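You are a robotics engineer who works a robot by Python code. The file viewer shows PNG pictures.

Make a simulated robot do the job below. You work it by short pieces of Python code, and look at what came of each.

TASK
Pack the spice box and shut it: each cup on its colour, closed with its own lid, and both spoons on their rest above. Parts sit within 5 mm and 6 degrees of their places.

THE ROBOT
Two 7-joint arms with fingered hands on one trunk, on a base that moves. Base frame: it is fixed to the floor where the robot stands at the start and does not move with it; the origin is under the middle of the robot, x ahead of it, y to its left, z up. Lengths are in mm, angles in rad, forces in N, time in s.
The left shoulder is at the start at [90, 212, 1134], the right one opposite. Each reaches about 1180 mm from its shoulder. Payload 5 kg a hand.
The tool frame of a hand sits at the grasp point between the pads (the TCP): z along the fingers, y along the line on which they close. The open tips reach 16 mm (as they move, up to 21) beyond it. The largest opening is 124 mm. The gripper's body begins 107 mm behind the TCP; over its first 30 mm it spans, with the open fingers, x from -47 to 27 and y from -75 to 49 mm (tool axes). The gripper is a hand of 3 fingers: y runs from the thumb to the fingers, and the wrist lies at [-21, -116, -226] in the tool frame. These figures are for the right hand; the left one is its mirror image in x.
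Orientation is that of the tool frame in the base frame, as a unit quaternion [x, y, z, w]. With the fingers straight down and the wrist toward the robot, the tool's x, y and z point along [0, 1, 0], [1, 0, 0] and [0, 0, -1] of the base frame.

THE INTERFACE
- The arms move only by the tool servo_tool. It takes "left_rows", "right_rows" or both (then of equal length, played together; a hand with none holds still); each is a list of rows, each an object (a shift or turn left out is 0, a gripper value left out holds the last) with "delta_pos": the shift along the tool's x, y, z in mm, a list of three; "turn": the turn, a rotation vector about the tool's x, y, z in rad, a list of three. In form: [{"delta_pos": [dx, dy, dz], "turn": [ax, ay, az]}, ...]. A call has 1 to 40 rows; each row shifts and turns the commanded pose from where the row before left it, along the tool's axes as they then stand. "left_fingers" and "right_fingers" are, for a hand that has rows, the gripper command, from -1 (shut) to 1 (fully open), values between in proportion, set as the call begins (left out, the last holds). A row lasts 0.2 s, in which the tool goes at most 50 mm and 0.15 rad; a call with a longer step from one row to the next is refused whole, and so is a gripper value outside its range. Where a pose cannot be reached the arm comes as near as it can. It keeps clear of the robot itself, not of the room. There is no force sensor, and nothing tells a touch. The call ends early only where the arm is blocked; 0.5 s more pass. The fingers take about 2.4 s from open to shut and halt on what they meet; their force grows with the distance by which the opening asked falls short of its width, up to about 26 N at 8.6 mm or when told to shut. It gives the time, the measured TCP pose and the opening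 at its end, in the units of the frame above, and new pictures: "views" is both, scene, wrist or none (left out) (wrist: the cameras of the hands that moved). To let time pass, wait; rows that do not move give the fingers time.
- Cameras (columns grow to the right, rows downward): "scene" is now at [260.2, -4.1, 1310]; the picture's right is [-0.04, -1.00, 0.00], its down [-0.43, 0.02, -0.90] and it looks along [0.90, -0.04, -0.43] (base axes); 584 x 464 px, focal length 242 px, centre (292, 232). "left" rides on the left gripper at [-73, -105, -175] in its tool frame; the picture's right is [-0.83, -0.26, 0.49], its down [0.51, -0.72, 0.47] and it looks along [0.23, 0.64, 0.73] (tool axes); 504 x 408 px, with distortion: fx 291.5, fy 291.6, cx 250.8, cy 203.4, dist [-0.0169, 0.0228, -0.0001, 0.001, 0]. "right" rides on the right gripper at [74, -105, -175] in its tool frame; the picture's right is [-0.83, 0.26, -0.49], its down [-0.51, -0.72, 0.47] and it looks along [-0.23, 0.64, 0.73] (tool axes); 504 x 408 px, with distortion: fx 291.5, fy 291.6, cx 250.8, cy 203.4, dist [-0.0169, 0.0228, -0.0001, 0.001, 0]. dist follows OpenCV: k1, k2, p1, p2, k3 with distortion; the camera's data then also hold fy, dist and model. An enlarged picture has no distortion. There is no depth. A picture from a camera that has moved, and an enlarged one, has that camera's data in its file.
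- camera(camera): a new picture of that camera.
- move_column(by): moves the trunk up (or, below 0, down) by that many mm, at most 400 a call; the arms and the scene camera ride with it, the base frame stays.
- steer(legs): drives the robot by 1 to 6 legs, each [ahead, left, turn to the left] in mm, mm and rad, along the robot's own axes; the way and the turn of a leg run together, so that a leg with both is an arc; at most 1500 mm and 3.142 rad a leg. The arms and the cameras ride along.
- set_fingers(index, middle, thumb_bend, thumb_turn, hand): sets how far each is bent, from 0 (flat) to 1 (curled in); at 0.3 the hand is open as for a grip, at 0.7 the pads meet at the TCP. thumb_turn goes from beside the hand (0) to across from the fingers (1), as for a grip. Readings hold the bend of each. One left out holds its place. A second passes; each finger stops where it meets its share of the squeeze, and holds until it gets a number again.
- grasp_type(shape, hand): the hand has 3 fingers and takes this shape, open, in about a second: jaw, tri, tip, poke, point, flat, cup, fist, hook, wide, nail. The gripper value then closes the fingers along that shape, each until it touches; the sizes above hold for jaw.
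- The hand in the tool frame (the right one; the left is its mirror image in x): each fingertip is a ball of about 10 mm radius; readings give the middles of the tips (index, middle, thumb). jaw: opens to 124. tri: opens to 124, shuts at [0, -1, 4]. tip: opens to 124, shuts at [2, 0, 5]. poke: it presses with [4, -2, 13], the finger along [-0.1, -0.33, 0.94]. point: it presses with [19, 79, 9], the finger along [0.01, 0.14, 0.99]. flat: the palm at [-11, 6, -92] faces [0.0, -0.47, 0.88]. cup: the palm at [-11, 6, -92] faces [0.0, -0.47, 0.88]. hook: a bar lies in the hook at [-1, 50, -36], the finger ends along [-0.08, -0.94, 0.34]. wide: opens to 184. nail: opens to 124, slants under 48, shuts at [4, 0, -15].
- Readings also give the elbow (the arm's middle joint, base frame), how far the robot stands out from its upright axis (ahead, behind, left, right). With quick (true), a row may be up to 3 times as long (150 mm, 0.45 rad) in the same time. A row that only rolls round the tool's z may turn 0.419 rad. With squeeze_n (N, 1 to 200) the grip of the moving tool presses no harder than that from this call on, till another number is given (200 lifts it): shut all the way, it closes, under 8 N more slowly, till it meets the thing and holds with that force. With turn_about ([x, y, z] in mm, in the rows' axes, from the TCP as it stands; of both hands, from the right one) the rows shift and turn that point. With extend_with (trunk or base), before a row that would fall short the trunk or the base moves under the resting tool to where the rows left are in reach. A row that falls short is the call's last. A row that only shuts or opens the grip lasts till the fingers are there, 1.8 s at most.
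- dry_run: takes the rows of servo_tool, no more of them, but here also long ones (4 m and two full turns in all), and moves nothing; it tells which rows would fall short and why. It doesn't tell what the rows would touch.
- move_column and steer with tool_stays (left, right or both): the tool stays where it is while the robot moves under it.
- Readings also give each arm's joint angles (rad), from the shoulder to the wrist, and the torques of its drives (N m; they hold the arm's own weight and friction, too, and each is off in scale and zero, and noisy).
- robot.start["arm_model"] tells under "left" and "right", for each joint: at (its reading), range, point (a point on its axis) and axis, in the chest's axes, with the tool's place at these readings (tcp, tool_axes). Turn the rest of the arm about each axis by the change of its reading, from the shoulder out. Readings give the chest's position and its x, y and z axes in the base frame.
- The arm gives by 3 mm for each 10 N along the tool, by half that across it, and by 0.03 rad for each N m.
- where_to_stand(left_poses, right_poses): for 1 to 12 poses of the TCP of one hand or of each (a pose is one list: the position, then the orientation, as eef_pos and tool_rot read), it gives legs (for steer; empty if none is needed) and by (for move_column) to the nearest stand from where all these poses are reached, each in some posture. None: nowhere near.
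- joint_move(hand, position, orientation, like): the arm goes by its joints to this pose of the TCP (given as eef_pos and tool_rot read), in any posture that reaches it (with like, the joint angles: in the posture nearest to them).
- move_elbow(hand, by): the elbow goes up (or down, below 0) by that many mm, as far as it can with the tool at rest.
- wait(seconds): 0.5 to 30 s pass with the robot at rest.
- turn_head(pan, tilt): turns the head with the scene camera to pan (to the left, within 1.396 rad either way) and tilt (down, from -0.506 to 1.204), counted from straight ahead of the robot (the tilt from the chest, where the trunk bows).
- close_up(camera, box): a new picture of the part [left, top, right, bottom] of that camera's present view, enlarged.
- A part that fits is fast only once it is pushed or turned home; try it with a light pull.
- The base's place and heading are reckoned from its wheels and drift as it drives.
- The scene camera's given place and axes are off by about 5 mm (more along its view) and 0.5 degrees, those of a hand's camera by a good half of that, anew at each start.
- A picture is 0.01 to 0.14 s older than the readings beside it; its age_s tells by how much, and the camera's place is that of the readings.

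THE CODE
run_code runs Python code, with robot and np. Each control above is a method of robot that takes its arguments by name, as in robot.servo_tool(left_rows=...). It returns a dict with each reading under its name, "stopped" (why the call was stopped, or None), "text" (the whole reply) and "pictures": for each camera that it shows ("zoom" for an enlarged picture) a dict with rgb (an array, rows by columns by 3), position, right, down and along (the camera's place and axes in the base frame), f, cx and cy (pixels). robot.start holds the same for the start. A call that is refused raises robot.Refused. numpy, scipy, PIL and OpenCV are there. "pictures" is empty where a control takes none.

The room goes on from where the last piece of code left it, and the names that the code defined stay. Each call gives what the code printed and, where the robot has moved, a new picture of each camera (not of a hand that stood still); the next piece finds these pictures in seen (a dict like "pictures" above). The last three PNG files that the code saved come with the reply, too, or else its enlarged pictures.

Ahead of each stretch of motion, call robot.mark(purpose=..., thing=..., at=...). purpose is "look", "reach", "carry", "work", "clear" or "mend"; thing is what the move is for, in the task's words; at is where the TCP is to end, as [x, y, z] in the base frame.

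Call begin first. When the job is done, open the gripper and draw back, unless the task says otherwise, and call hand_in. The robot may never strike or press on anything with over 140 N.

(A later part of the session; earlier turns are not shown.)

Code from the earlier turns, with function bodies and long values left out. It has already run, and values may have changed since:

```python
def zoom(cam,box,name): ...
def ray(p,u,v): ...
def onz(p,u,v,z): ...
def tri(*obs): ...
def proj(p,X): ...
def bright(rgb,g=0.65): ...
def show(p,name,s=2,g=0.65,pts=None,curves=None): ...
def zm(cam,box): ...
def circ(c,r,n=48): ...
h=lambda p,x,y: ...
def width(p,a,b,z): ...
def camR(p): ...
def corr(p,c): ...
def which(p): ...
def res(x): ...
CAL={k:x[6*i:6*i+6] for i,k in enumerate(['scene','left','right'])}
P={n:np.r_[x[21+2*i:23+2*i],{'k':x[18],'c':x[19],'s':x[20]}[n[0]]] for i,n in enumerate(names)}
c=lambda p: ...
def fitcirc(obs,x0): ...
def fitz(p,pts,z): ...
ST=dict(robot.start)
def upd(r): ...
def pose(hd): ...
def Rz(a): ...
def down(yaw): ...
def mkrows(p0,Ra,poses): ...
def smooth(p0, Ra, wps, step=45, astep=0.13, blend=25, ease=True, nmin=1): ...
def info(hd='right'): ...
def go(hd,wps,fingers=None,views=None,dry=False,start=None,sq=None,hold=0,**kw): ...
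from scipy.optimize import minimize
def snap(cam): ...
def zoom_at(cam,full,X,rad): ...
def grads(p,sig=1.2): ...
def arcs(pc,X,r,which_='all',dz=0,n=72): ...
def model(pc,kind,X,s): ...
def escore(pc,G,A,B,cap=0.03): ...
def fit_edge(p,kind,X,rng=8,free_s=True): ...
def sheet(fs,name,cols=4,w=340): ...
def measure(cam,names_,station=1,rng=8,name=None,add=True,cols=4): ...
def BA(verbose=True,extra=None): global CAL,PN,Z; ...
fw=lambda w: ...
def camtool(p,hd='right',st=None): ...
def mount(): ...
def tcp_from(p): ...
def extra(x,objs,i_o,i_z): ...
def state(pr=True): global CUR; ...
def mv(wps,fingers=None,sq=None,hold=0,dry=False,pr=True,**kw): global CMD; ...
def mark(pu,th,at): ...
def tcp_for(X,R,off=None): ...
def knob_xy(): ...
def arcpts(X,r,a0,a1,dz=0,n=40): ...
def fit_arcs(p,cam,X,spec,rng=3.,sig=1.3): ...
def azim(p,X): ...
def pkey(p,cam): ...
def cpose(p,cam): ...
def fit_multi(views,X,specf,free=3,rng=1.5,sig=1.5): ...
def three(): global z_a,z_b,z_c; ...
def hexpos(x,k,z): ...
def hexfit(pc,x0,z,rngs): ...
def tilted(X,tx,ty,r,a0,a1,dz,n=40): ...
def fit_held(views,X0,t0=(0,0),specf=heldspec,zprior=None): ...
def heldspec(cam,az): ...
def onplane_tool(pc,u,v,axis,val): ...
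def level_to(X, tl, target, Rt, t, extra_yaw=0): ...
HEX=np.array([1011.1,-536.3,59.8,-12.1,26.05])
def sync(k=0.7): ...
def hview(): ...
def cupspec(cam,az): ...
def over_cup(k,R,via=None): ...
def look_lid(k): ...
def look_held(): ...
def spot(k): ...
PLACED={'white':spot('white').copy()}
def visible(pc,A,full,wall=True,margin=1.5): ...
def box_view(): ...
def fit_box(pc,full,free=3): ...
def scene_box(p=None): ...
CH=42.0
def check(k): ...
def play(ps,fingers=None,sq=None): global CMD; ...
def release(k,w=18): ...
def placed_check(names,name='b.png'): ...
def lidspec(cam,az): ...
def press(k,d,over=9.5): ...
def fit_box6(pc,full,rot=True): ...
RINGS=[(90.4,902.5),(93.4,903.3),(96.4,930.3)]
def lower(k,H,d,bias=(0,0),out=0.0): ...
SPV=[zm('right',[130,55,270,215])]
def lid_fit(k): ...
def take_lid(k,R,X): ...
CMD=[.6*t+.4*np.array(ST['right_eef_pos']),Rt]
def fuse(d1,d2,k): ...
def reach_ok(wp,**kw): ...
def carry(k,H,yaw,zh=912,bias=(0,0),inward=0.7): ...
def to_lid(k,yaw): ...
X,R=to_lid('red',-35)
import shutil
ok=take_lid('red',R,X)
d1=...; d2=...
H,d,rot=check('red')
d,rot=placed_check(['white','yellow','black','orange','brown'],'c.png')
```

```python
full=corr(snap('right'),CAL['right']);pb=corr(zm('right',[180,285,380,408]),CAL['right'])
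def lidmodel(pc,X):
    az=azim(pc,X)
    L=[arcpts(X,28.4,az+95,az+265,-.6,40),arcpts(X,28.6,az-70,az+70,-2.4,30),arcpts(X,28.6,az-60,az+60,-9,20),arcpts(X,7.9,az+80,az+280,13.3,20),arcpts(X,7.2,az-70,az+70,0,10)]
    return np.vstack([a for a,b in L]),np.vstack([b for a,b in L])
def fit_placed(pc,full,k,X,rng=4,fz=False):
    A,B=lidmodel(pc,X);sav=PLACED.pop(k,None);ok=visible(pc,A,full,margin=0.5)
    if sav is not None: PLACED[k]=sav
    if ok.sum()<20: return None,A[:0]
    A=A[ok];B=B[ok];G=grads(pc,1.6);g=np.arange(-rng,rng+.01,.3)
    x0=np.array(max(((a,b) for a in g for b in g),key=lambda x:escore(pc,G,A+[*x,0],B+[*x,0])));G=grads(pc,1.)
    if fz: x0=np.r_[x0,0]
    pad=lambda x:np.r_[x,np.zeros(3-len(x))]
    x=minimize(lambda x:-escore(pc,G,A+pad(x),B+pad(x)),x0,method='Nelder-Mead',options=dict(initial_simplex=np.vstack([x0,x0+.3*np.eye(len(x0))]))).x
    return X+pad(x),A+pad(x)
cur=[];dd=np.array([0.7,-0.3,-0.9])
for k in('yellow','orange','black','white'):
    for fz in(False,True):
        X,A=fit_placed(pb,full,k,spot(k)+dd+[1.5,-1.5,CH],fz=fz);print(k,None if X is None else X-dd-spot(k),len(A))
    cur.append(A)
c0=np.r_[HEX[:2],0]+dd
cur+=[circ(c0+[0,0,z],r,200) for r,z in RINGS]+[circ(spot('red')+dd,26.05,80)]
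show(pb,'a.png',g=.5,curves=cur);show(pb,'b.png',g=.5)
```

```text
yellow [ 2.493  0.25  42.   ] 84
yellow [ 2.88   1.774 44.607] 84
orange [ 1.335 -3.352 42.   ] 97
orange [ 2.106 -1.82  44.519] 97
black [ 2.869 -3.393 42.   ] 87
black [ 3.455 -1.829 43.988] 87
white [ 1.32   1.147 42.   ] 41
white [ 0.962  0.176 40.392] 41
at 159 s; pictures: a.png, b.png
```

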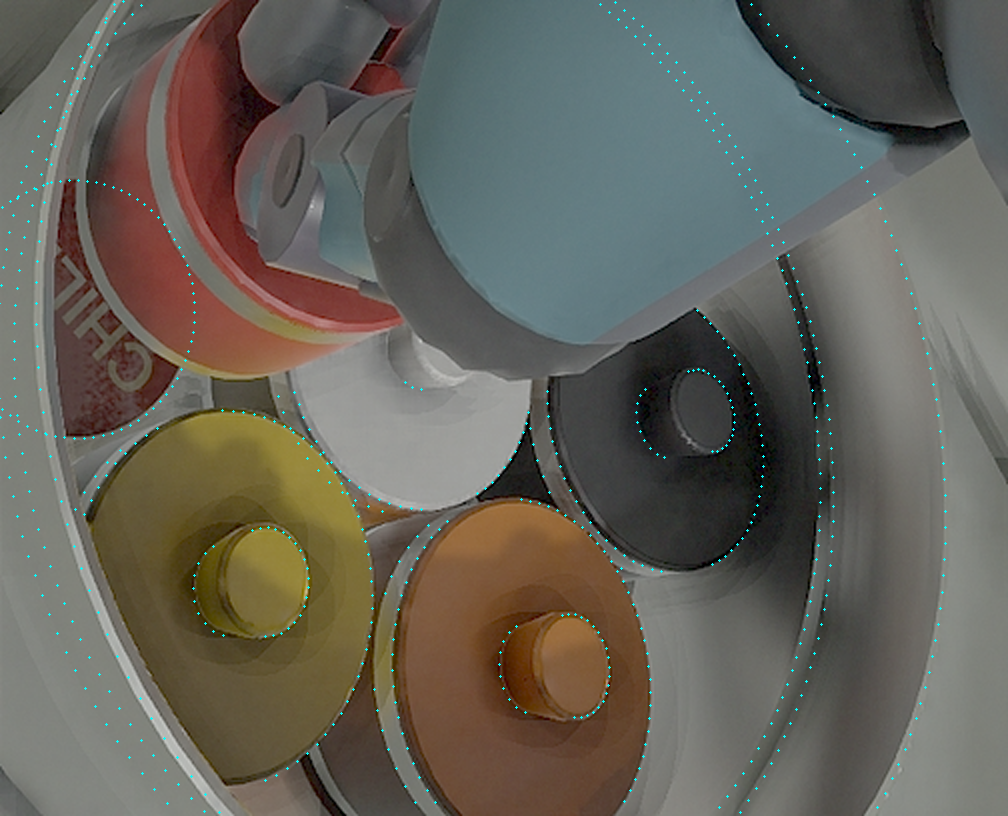

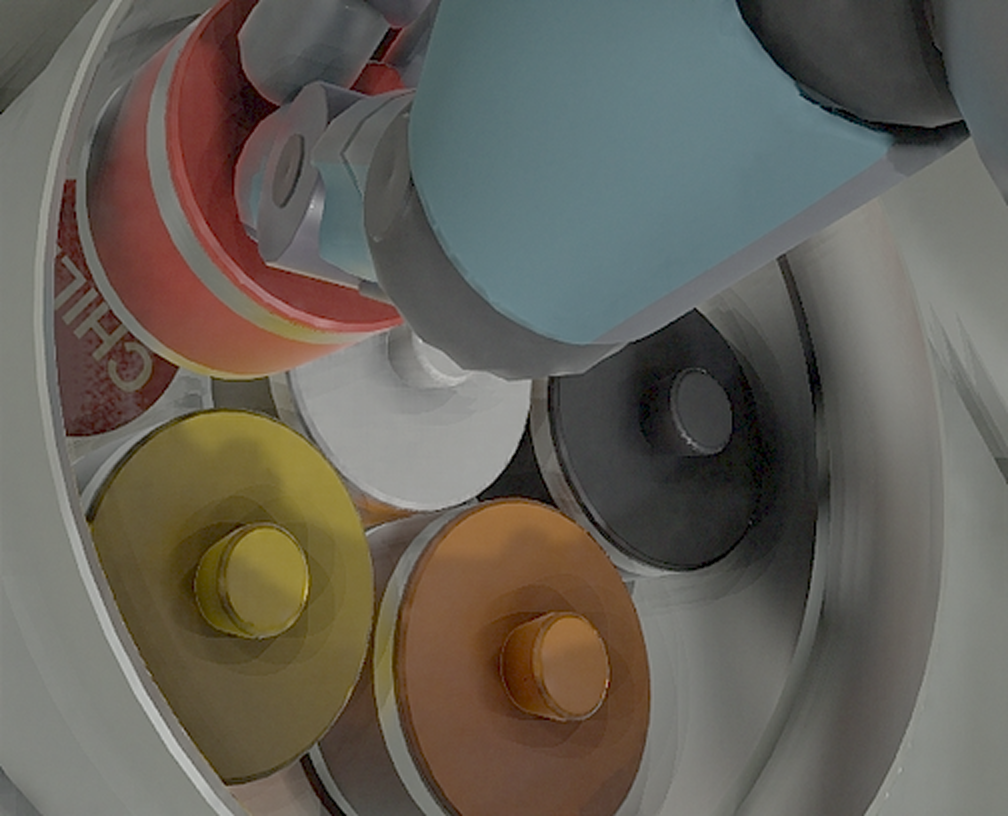

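```python
PLACED['yellow']=spot('yellow')+[2.4,.15,0];PLACED['orange']=spot('orange')+[1.3,-3.3,0];PLACED['black']=spot('black')+[2.9,-3.3,0];PLACED['white']=spot('white')+[1.25,1.4,0]
def lower(k,H,d,bias=(0,0),dz=0.8,chk=True):
    X,tl,t,Rt=H
    s=spot(k)+d+[bias[0],bias[1],CH+dz]
    g,Rn=level_to(X,tl*0.8,s,Rt,t)
    mark('carry',k+' cup',g)
    h=CMD[0][2]-g[2]
    mv([(g+[0,0,h-6],Rn),(g+[0,0,12],Rn),(g,Rn)],step=7,blend=3,hold=1)
    print(ST['right_fingertips'],ST['right_joint torques'])
    off=Rt.T@(X-t);t2,R2=tcp_from(CUR);X2=t2+R2@off
    ph=hview();show(ph,'a.png',g=.5,curves=[circ(X2+[0,0,-2.4],28.6,80),circ(X2+[0,0,13.3],8,30)])
    pb,full=box_view();d2,rot,A=fit_box6(pb,full);print('box',d2,rot,len(A),'top-spot',X2-d2-spot(k));show(pb,'c.png',g=.5,curves=[A])
    s=snap('scene');show(zoom_at('scene',s,X2,45),'b.png',g=.5)
    return X2,d2
X2,d2=lower('red',H,dd,bias=(1.2,-0.2))
```

```text
cmd [1059.059 -489.211  904.247] cam-cmd [ 0.48  -0.768  0.755] read-cmd [1.941 0.211 0.953] rot err [ 0.033 -0.223  0.339] w 4.8 elbow [533.7, -511.8, 1184.9] t 161.8
[[8.3, 3.2, 4.0], [-16.2, 13.6, 5.0], [0.1, -13.0, 3.3]] [34.89, 8.35, 20.44, -1.18, -1.15, 0.45, 0.71]
box [0.918 0.054 0.147] [ 0.177 -0.117  0.089] 65 top-spot [ 0.657 -0.689 43.143]
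at 162 s; pictures: scene, right, a.png, c.png, b.png
```

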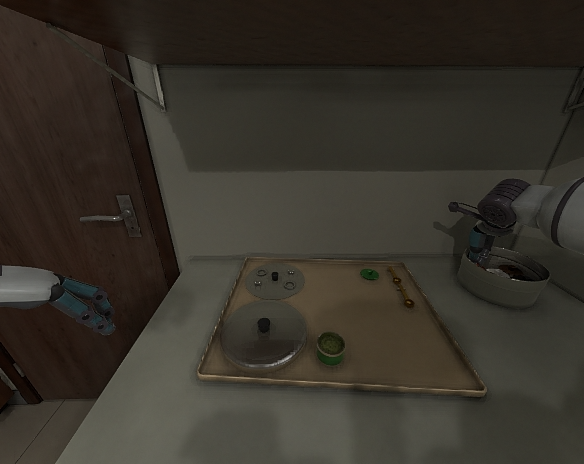

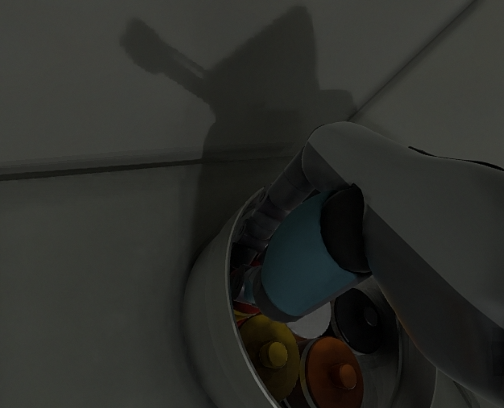

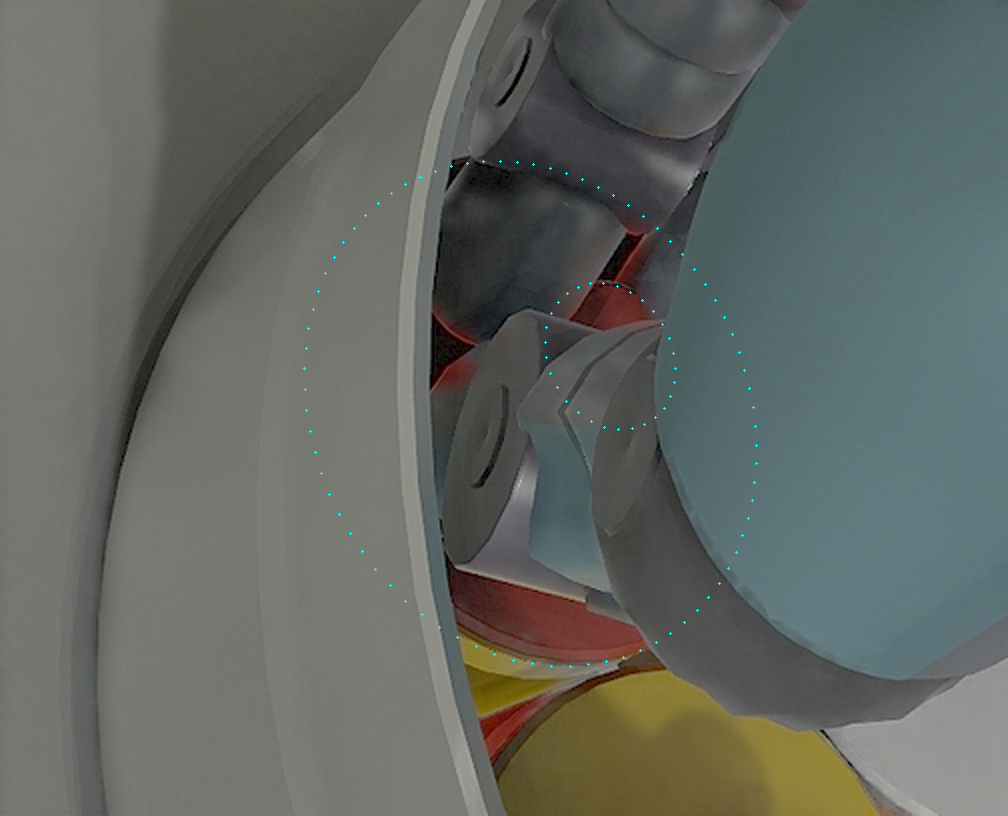

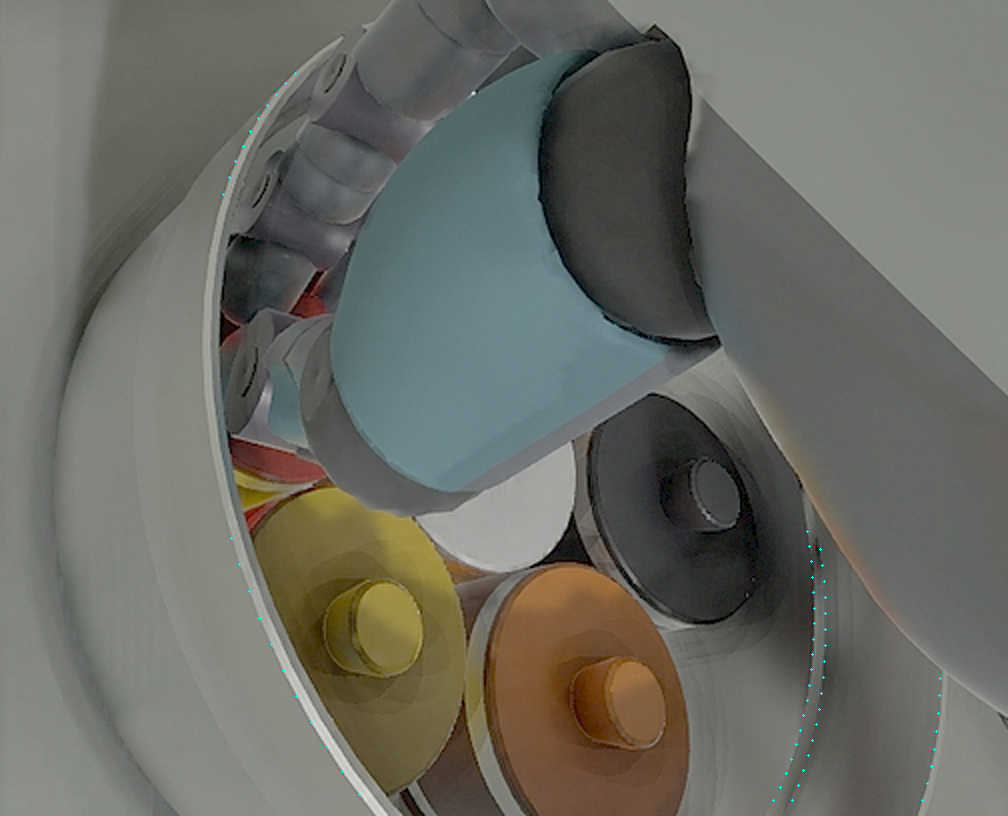

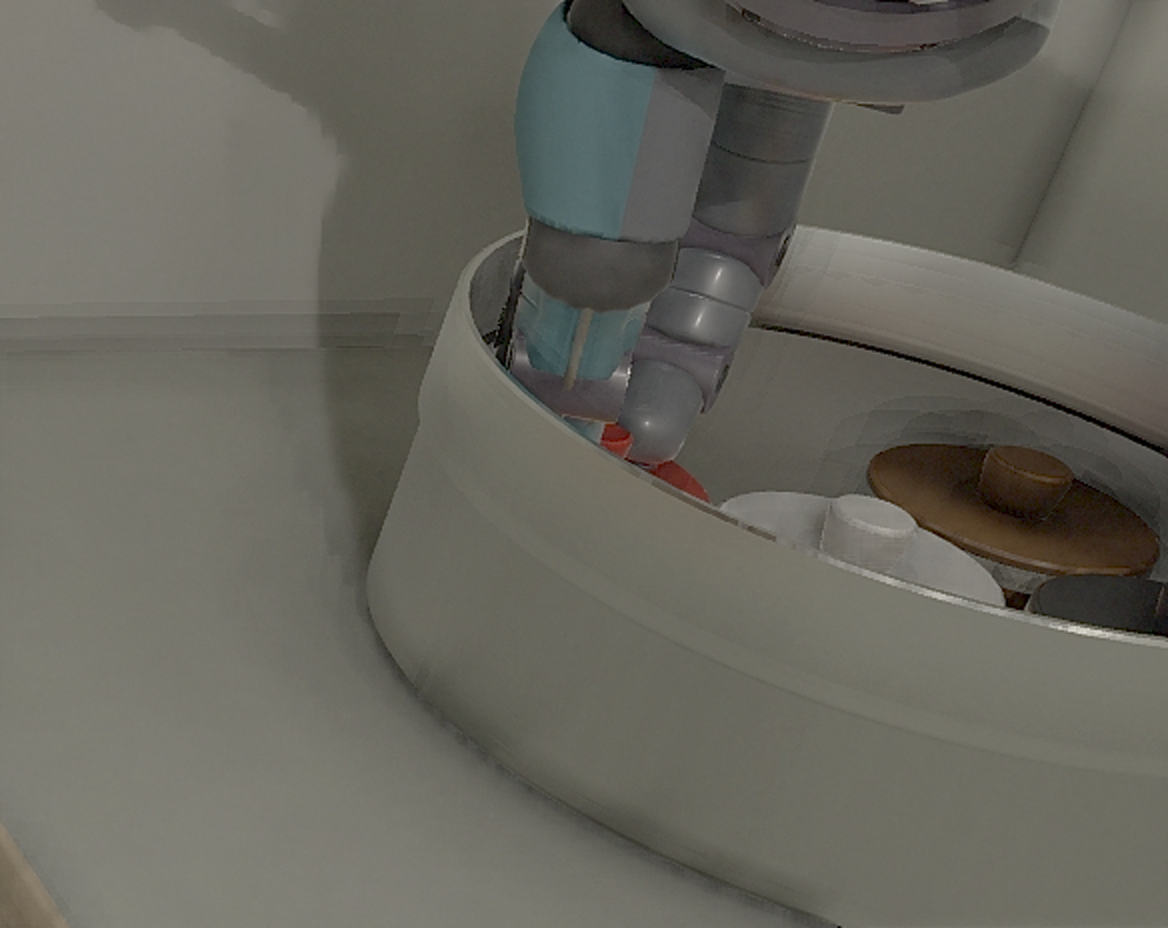

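```python
def release(k,w=17):
    mark('clear',k,CMD[0]+[0,0,45])
    play([(CMD[0]+[0,0,h],CMD[1]) for h in(2.2,3.5,5,8,14,24,36,48)],fingers=fw(w));print(ST['right_fingertips'])
PLACED['red']=spot('red')+[.7,-.7,0]
release('red cup')
def ring_check(names,name='b.png'):
    pb,full=box_view();d,rot,A=fit_box6(pb,full);print('box',d,rot,len(A));cur=[A]
    for k in names:
        X,A=fit_placed(pb,full,k,PLACED[k]+d+[0,0,CH],rng=3.5)
        if X is None: print(k,'hidden');continue
        print(k,(X-d-spot(k))[:2],len(A));cur.append(A)
    show(pb,name,g=.5,curves=cur);return pb,full,d
pb,full,d=ring_check(['red','yellow','white','orange','black'])
ph=corr(zm('right',[170,215,300,340]),CAL['right']);show(ph,'a.png',g=.5,curves=[circ(spot('red')+d+[0,0,CH-1],28.6,80),circ(spot('red')+d+[0,0,CH+13.3],8,30)])
```

```text
cmd [1059.059 -489.211  952.247] cam-cmd [ 0.636 -0.795 -0.497] read-cmd [1.441 0.511 0.753] rot err [-0.034 -0.162  0.22 ] w 18.3 elbow [529.7, -508.4, 1196.8] t 163.9
[[7.9, 16.6, 3.6], [-15.5, 18.7, 4.6], [0.2, -19.0, 3.1]]
box [ 1.632 -2.206 -1.326] [ 0.306 -0.006  0.05 ] 122
red hidden
yellow [1.641 0.749] 83
white [0.237 1.489] 34
orange [ 0.337 -2.676] 103
black [ 1.591 -2.993] 92
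at 164 s; pictures: scene, right, b.png, a.png
```

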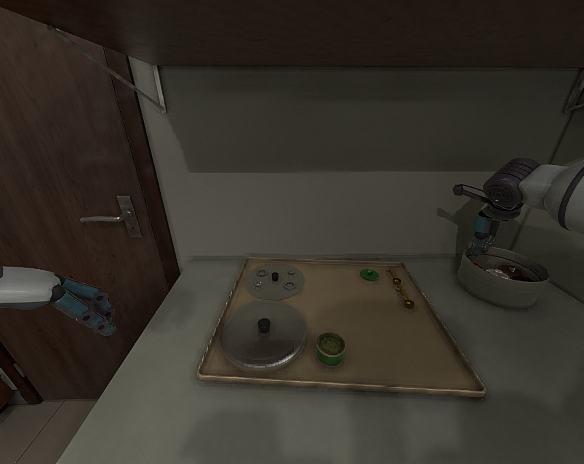

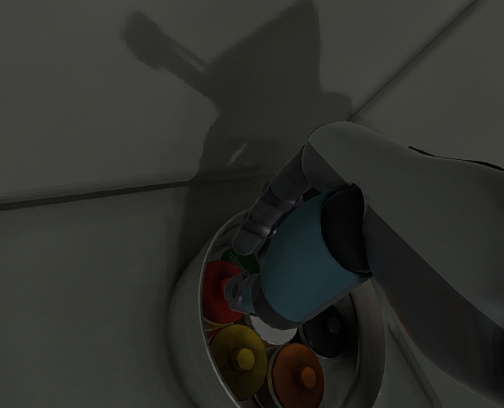

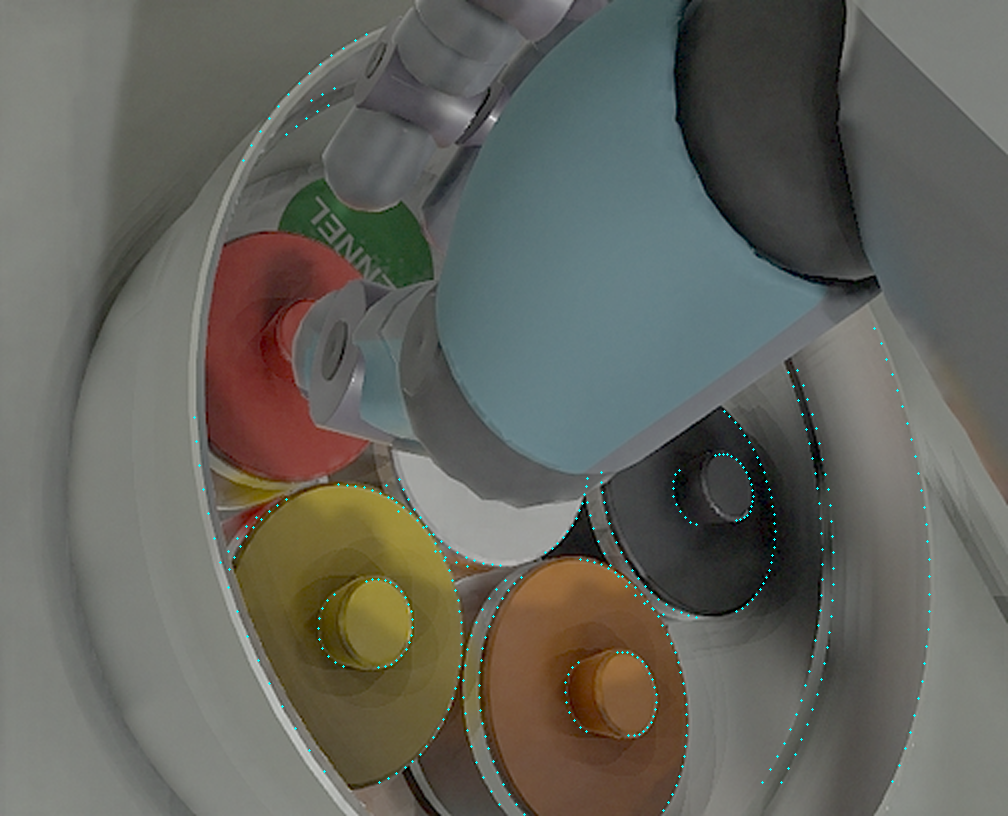

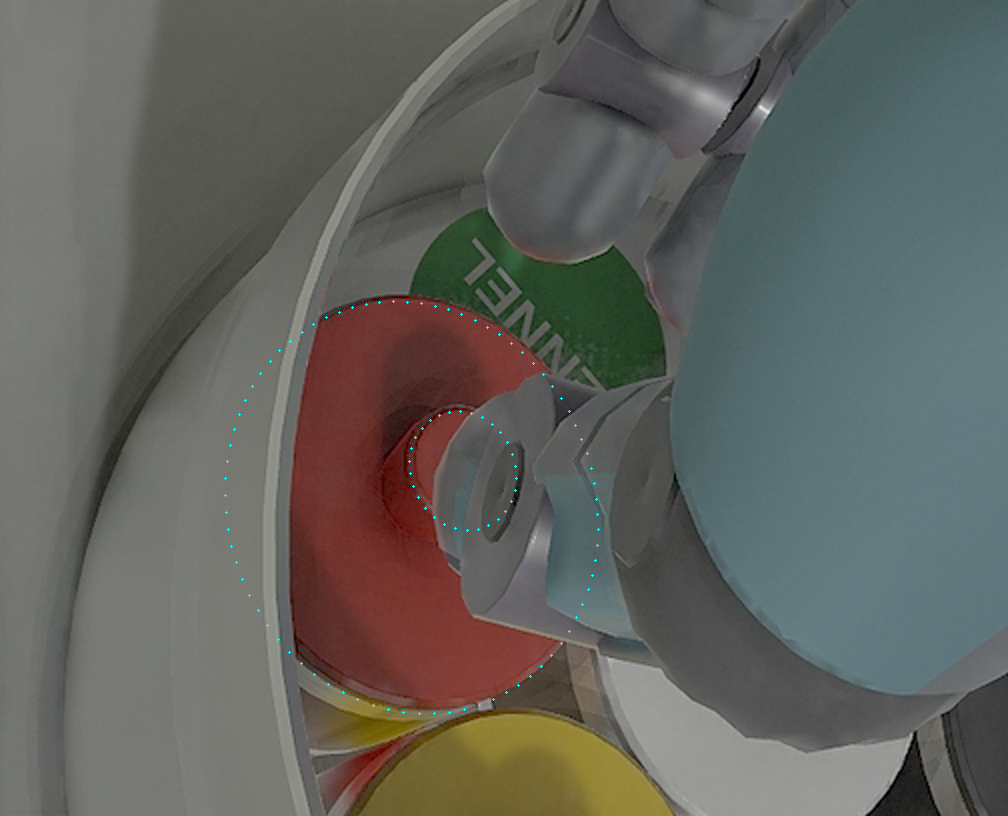

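```python
PLACED['red']=spot('red')+[1.4,-1.0,0]
sync();X,R=to_lid('green',-25)
SPV.append(zm('right',[0,0,504,408]));SPV[-1]['pose']=tcp_from(CUR)
g=tcp_for(P['c_green']+[0,0,2.2],R,np.array([-5.2,.8,16.3]))
for yaw in(-25,-15,0):
    print(yaw,reach_ok([(CMD[0]+[0,0,45],R),(np.r_[g[:2],935],down(yaw)),(g-[0,0,10],down(yaw)),(g+[0,0,65],down(yaw))],step=35))
```

```text
cmd [1089.782 -175.259  889.802] cam-cmd [ 0.503 -0.39  -1.269] read-cmd [ 0.618  0.359 -0.202] rot err [-0.38   0.029 -0.052] w 24.9 elbow [641.7, -418.2, 1195.5] t 166.5
green lid [1088.429 -181.194  851.502] [-0.399 -1.524  0.   ]
-25 True
-15 True
0 True
at 166 s; pictures: scene, right, a.png
```

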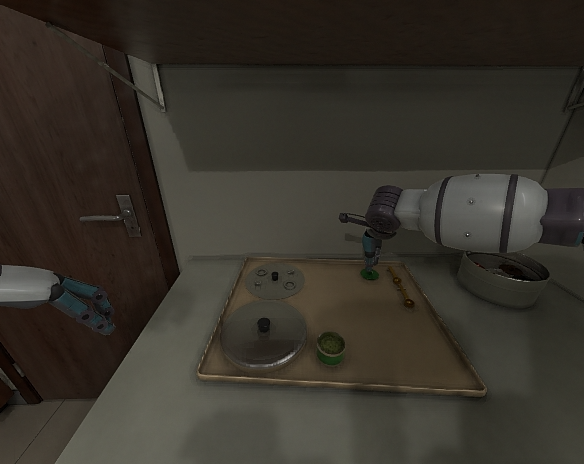

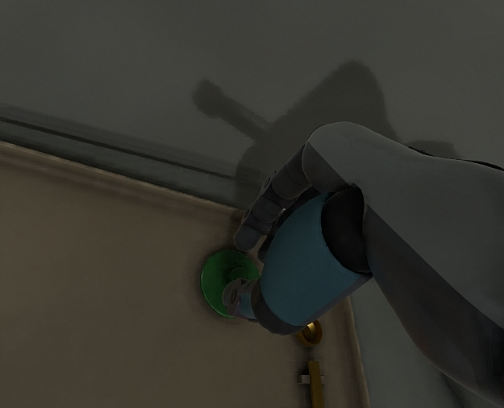

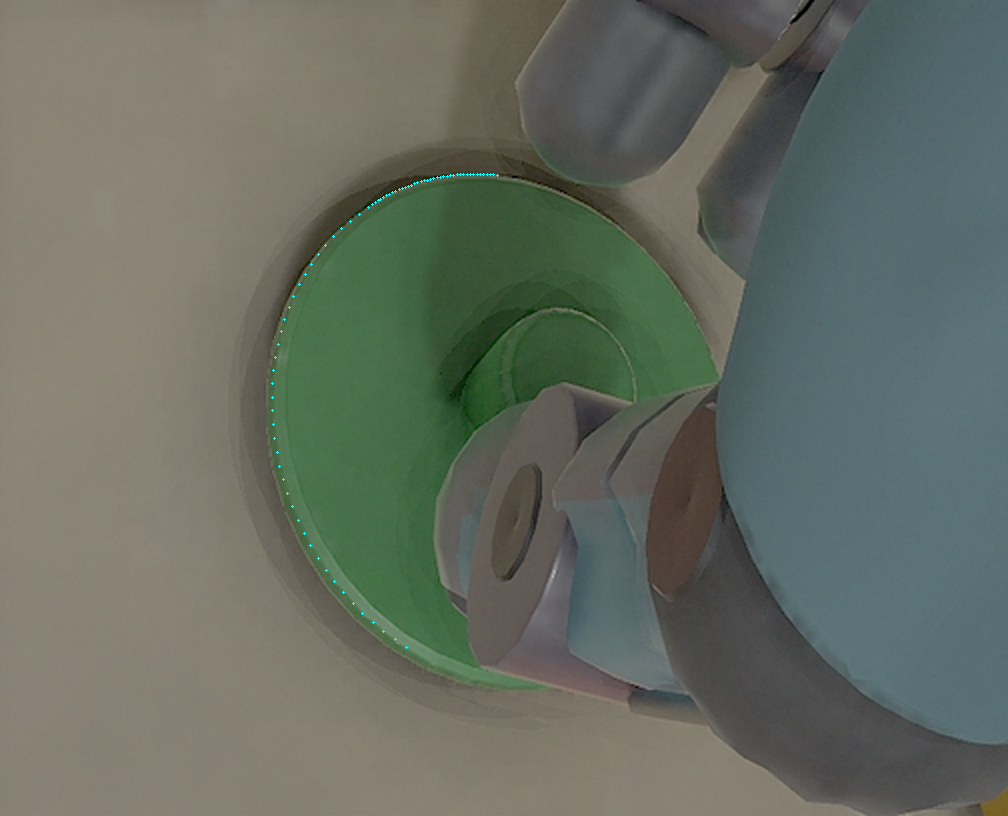

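```python
sync();ok=take_lid('green',R,X+[0.2,0.5,0]);print(ok)
if ok:
    R=down(-18);d1,d2=over_cup('green',R);print(ST['right_fingertips'],ST['right_joint angles'])
    PLV=[zm('right',[0,0,504,408])];PLV[-1]['pose']=tcp_from(CUR)
```

```text
cmd [1089.464 -175.957  867.949] cam-cmd [1.785 1.165 0.562] read-cmd [1.636 0.657 0.751] rot err [ 0.181 -0.114 -0.09 ] w 24.9 elbow [645.6, -424.4, 1185.6] t 167.5
cmd [1089.464 -175.957  871.449] cam-cmd [-0.487 -0.951  1.887] read-cmd [-0.564 -0.043  1.651] rot err [ 0.218 -0.115 -0.128] w 5.3 elbow [641.7, -423.9, 1187.7] t 170.3
[[9.5, 4.3, 3.3], [-15.2, 14.1, 5.0], [1.2, -14.0, 3.5]] (array([-6.324,  0.445]), np.float64(16.28666746326472))
True
cmd [808.175  11.461 916.124] cam-cmd [ 0.009 -0.063  1.114] read-cmd [-0.075 -0.161  2.076] rot err [ 0.257  0.03  -0.079] w 4.9 elbow [645.8, -407.6, 1231.2] t 173.6
hand cam: lid [805.189   5.603 900.916] in tool [-6.505 -1.018 16.298] cup [808.023   7.135 885.124] lid-cup [-2.834 -1.532 15.792]
scene: lid [804.749   4.077 900.916] cup [807.395   6.369 885.124] lid-cup [-2.646 -2.292 15.792]
[[9.5, 3.7, 3.7], [-15.7, 12.7, 4.8], [1.2, -14.0, 3.5]] [-0.684, 2.386, 1.276, 2.351, 1.052, -1.571, 1.937]
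at 174 s; pictures: scene, right, a.png, b.png
```

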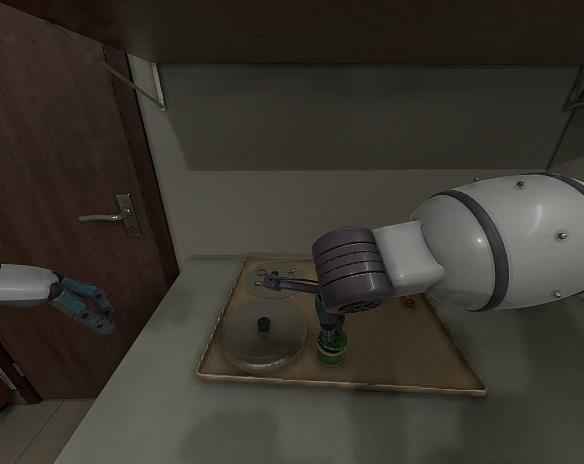

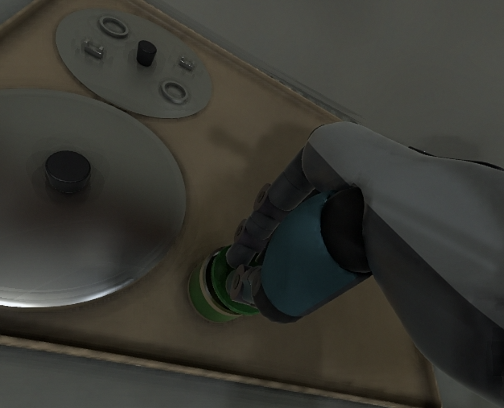

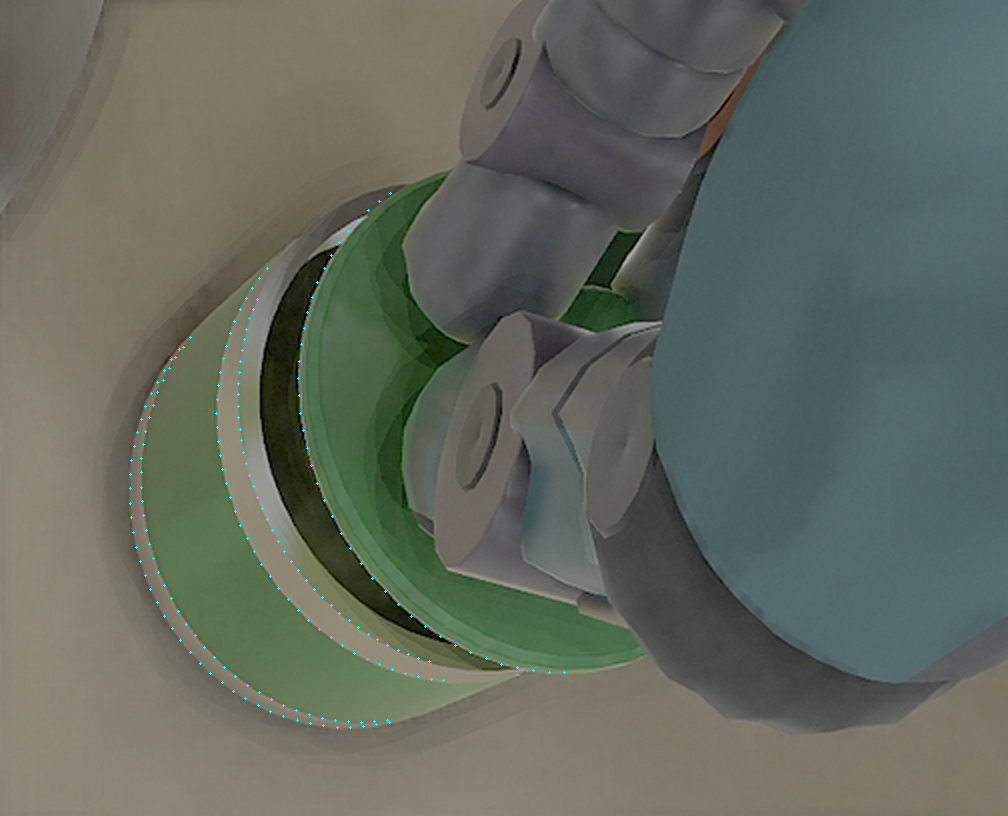

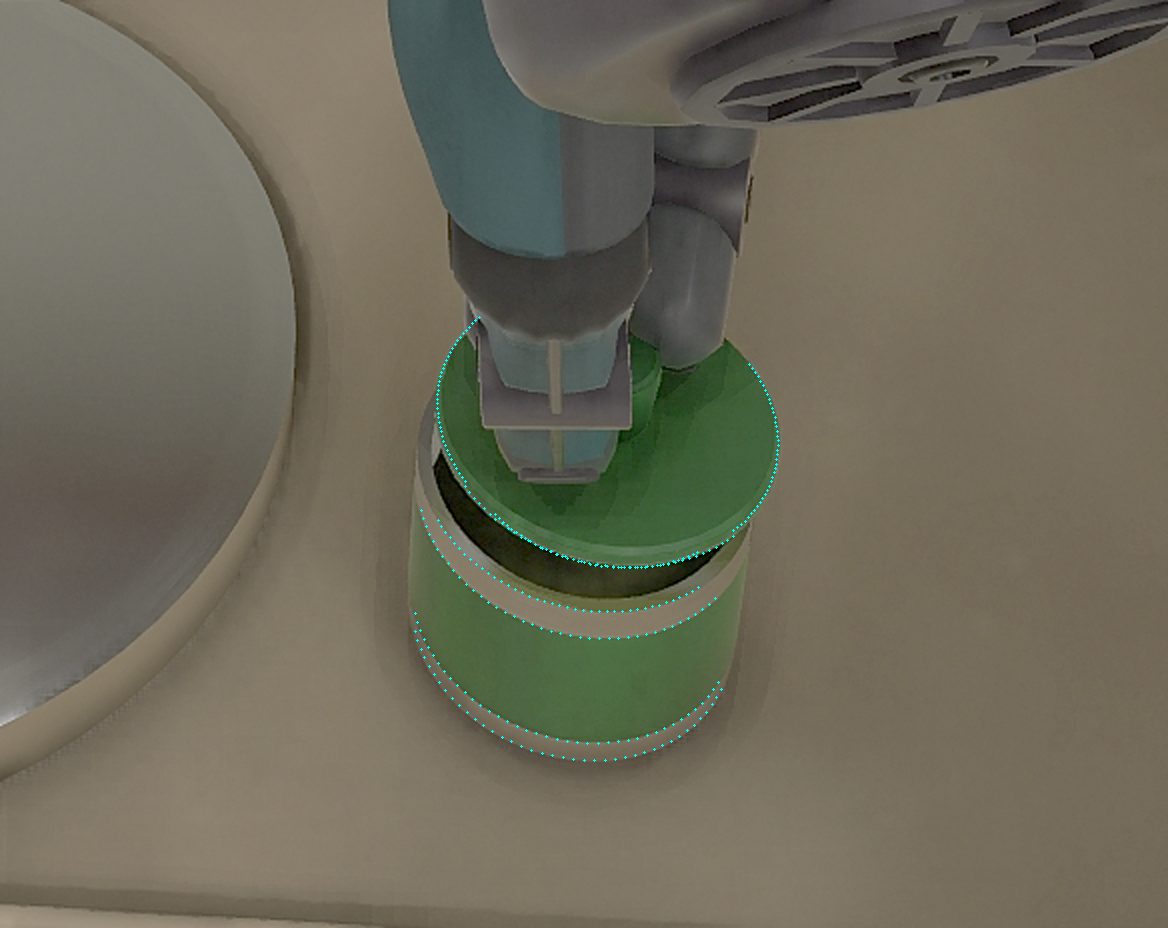

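```python
PLV.append(zm('right',[45,0,225,130]));PLV.append(zm('right',[10,125,130,220]))
d=fuse(d1,d2,'green')
H=press('green',d,over=10.5)
```

```text
fused [-2.563 -1.979 15.436] D 0.355698436480644
cmd [810.738  13.44  892.588] cam-cmd [-1.456 -0.985 11.574] read-cmd [-0.438 -0.64  10.612] rot err [ 0.25  -0.062 -0.244] w 5.1 elbow [650.2, -403.1, 1224.7] t 175.7
[22.85, 4.37, 9.62, 0.75, 0.6, 0.33, 0.61]
cmd [810.738  13.44  912.088] cam-cmd [ 0.608 -0.445  0.956] read-cmd [ 0.962 -0.94   1.012] rot err [ 0.295  0.036 -0.097] w 3.7 elbow [647.6, -405.9, 1229.2] t 177.1
held [808.044   7.01  896.699] tilt [-0.332  0.647] in tool [-6.791 -1.244 16.316] tips [[8.3, 3.5, 3.7], [-14.6, 14.6, 4.8], [-0.4, -13.9, 2.6]]
at 177 s; pictures: scene, right, c.png, a.png, b.png
```

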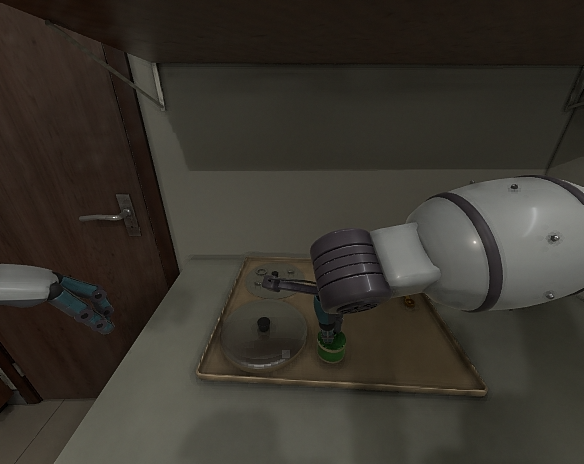

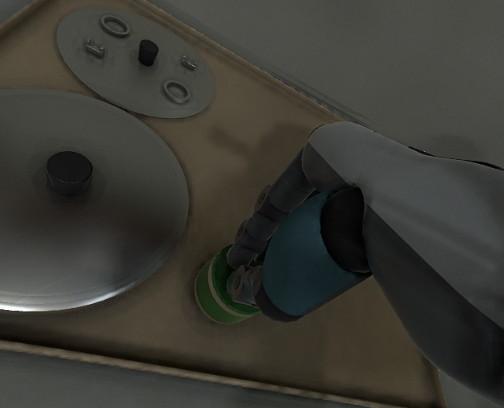

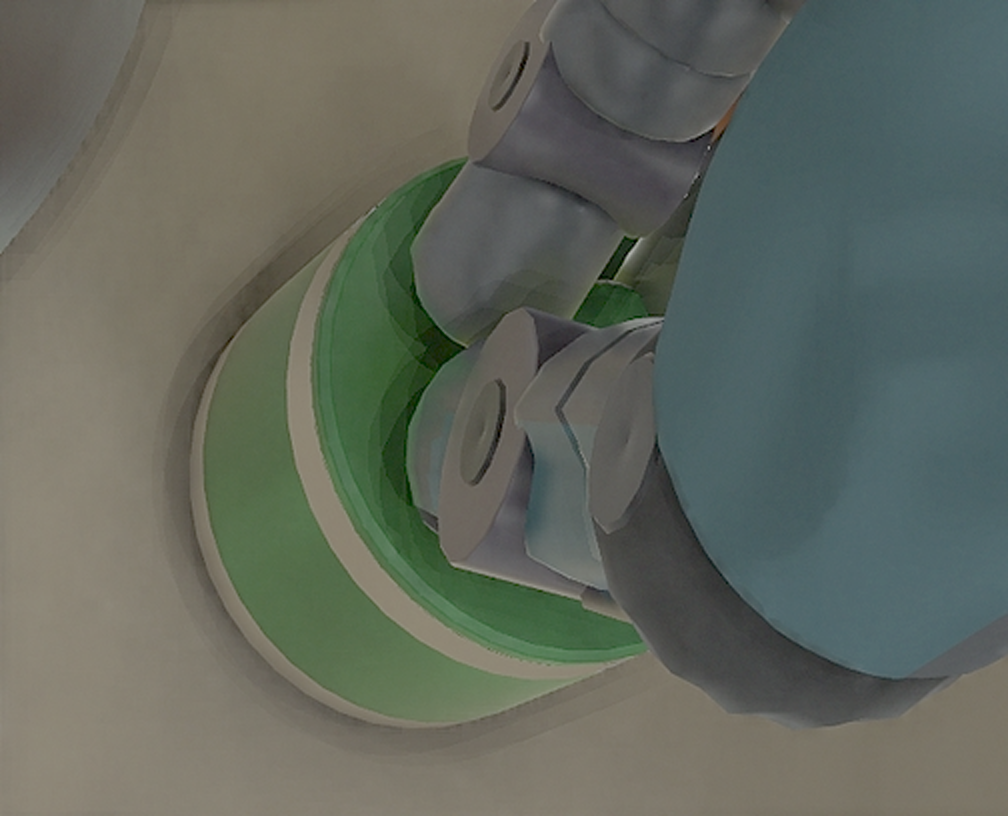

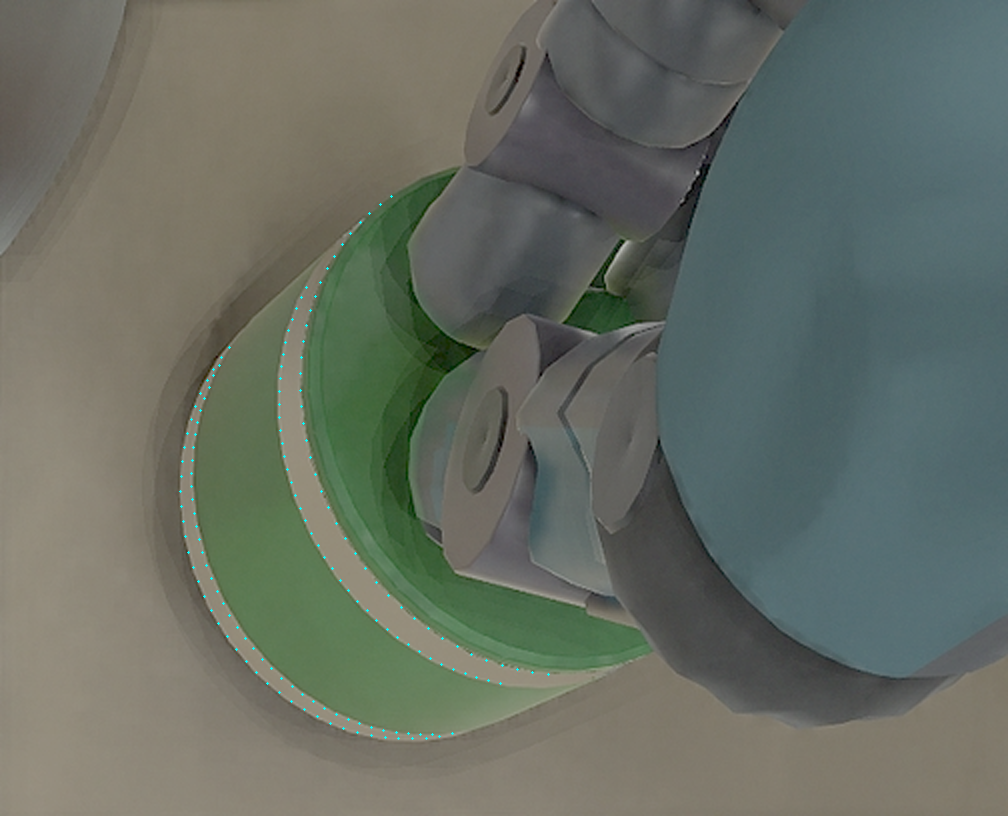

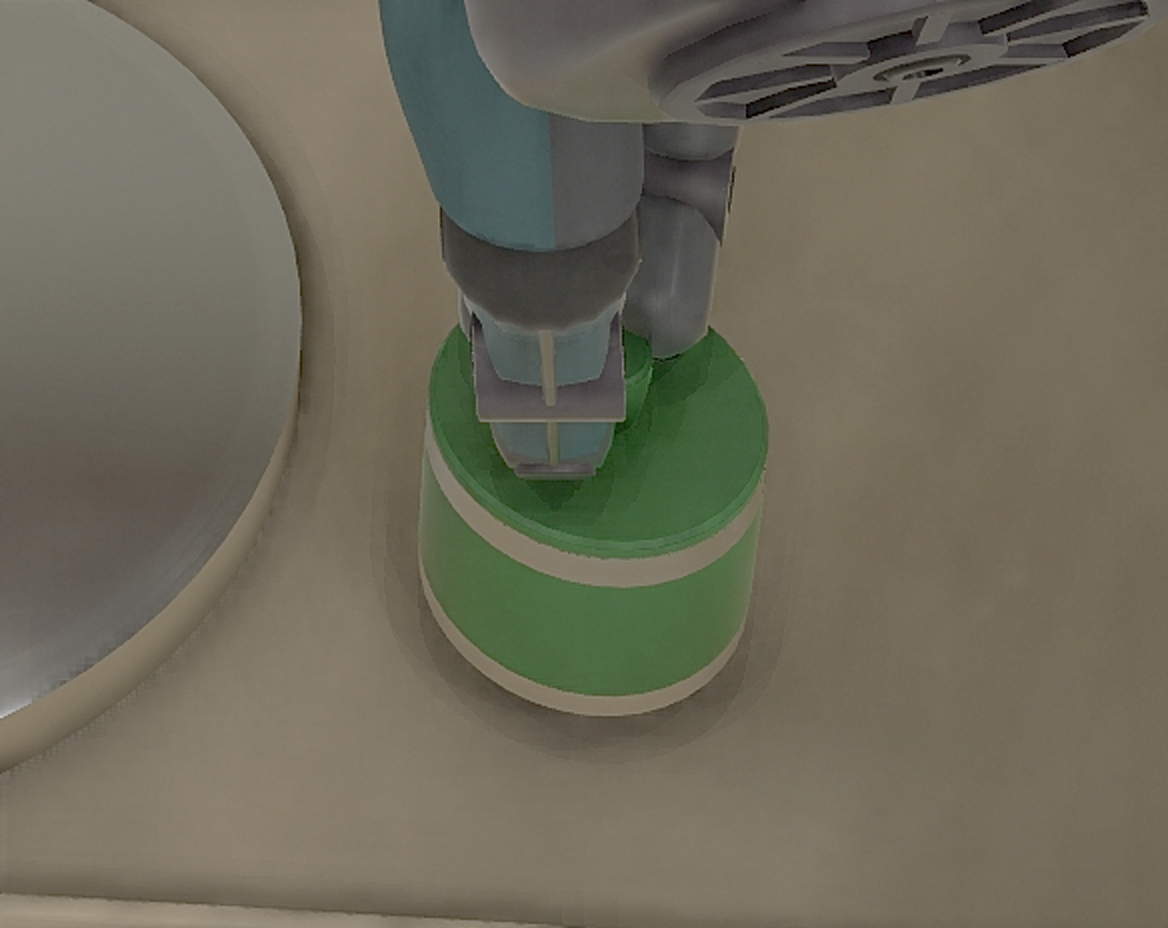

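```python
r=upd(robot.wait(seconds=2));state()
H=look_held()
```

```text
cmd [810.738  13.44  912.088] cam-cmd [ 0.568 -0.47   0.646] read-cmd [ 0.962 -0.94   0.612] rot err [ 0.29   0.047 -0.102] w 4.4 elbow [650.4, -405.1, 1229.2] t 179.2
held [807.795   7.076 896.373] tilt [0.371 1.901] in tool [-6.768 -1.468 16.334] tips [[8.3, 3.5, 3.7], [-14.6, 14.6, 4.8], [-0.4, -13.9, 2.6]]
at 179 s; pictures: scene, a.png, b.png
```

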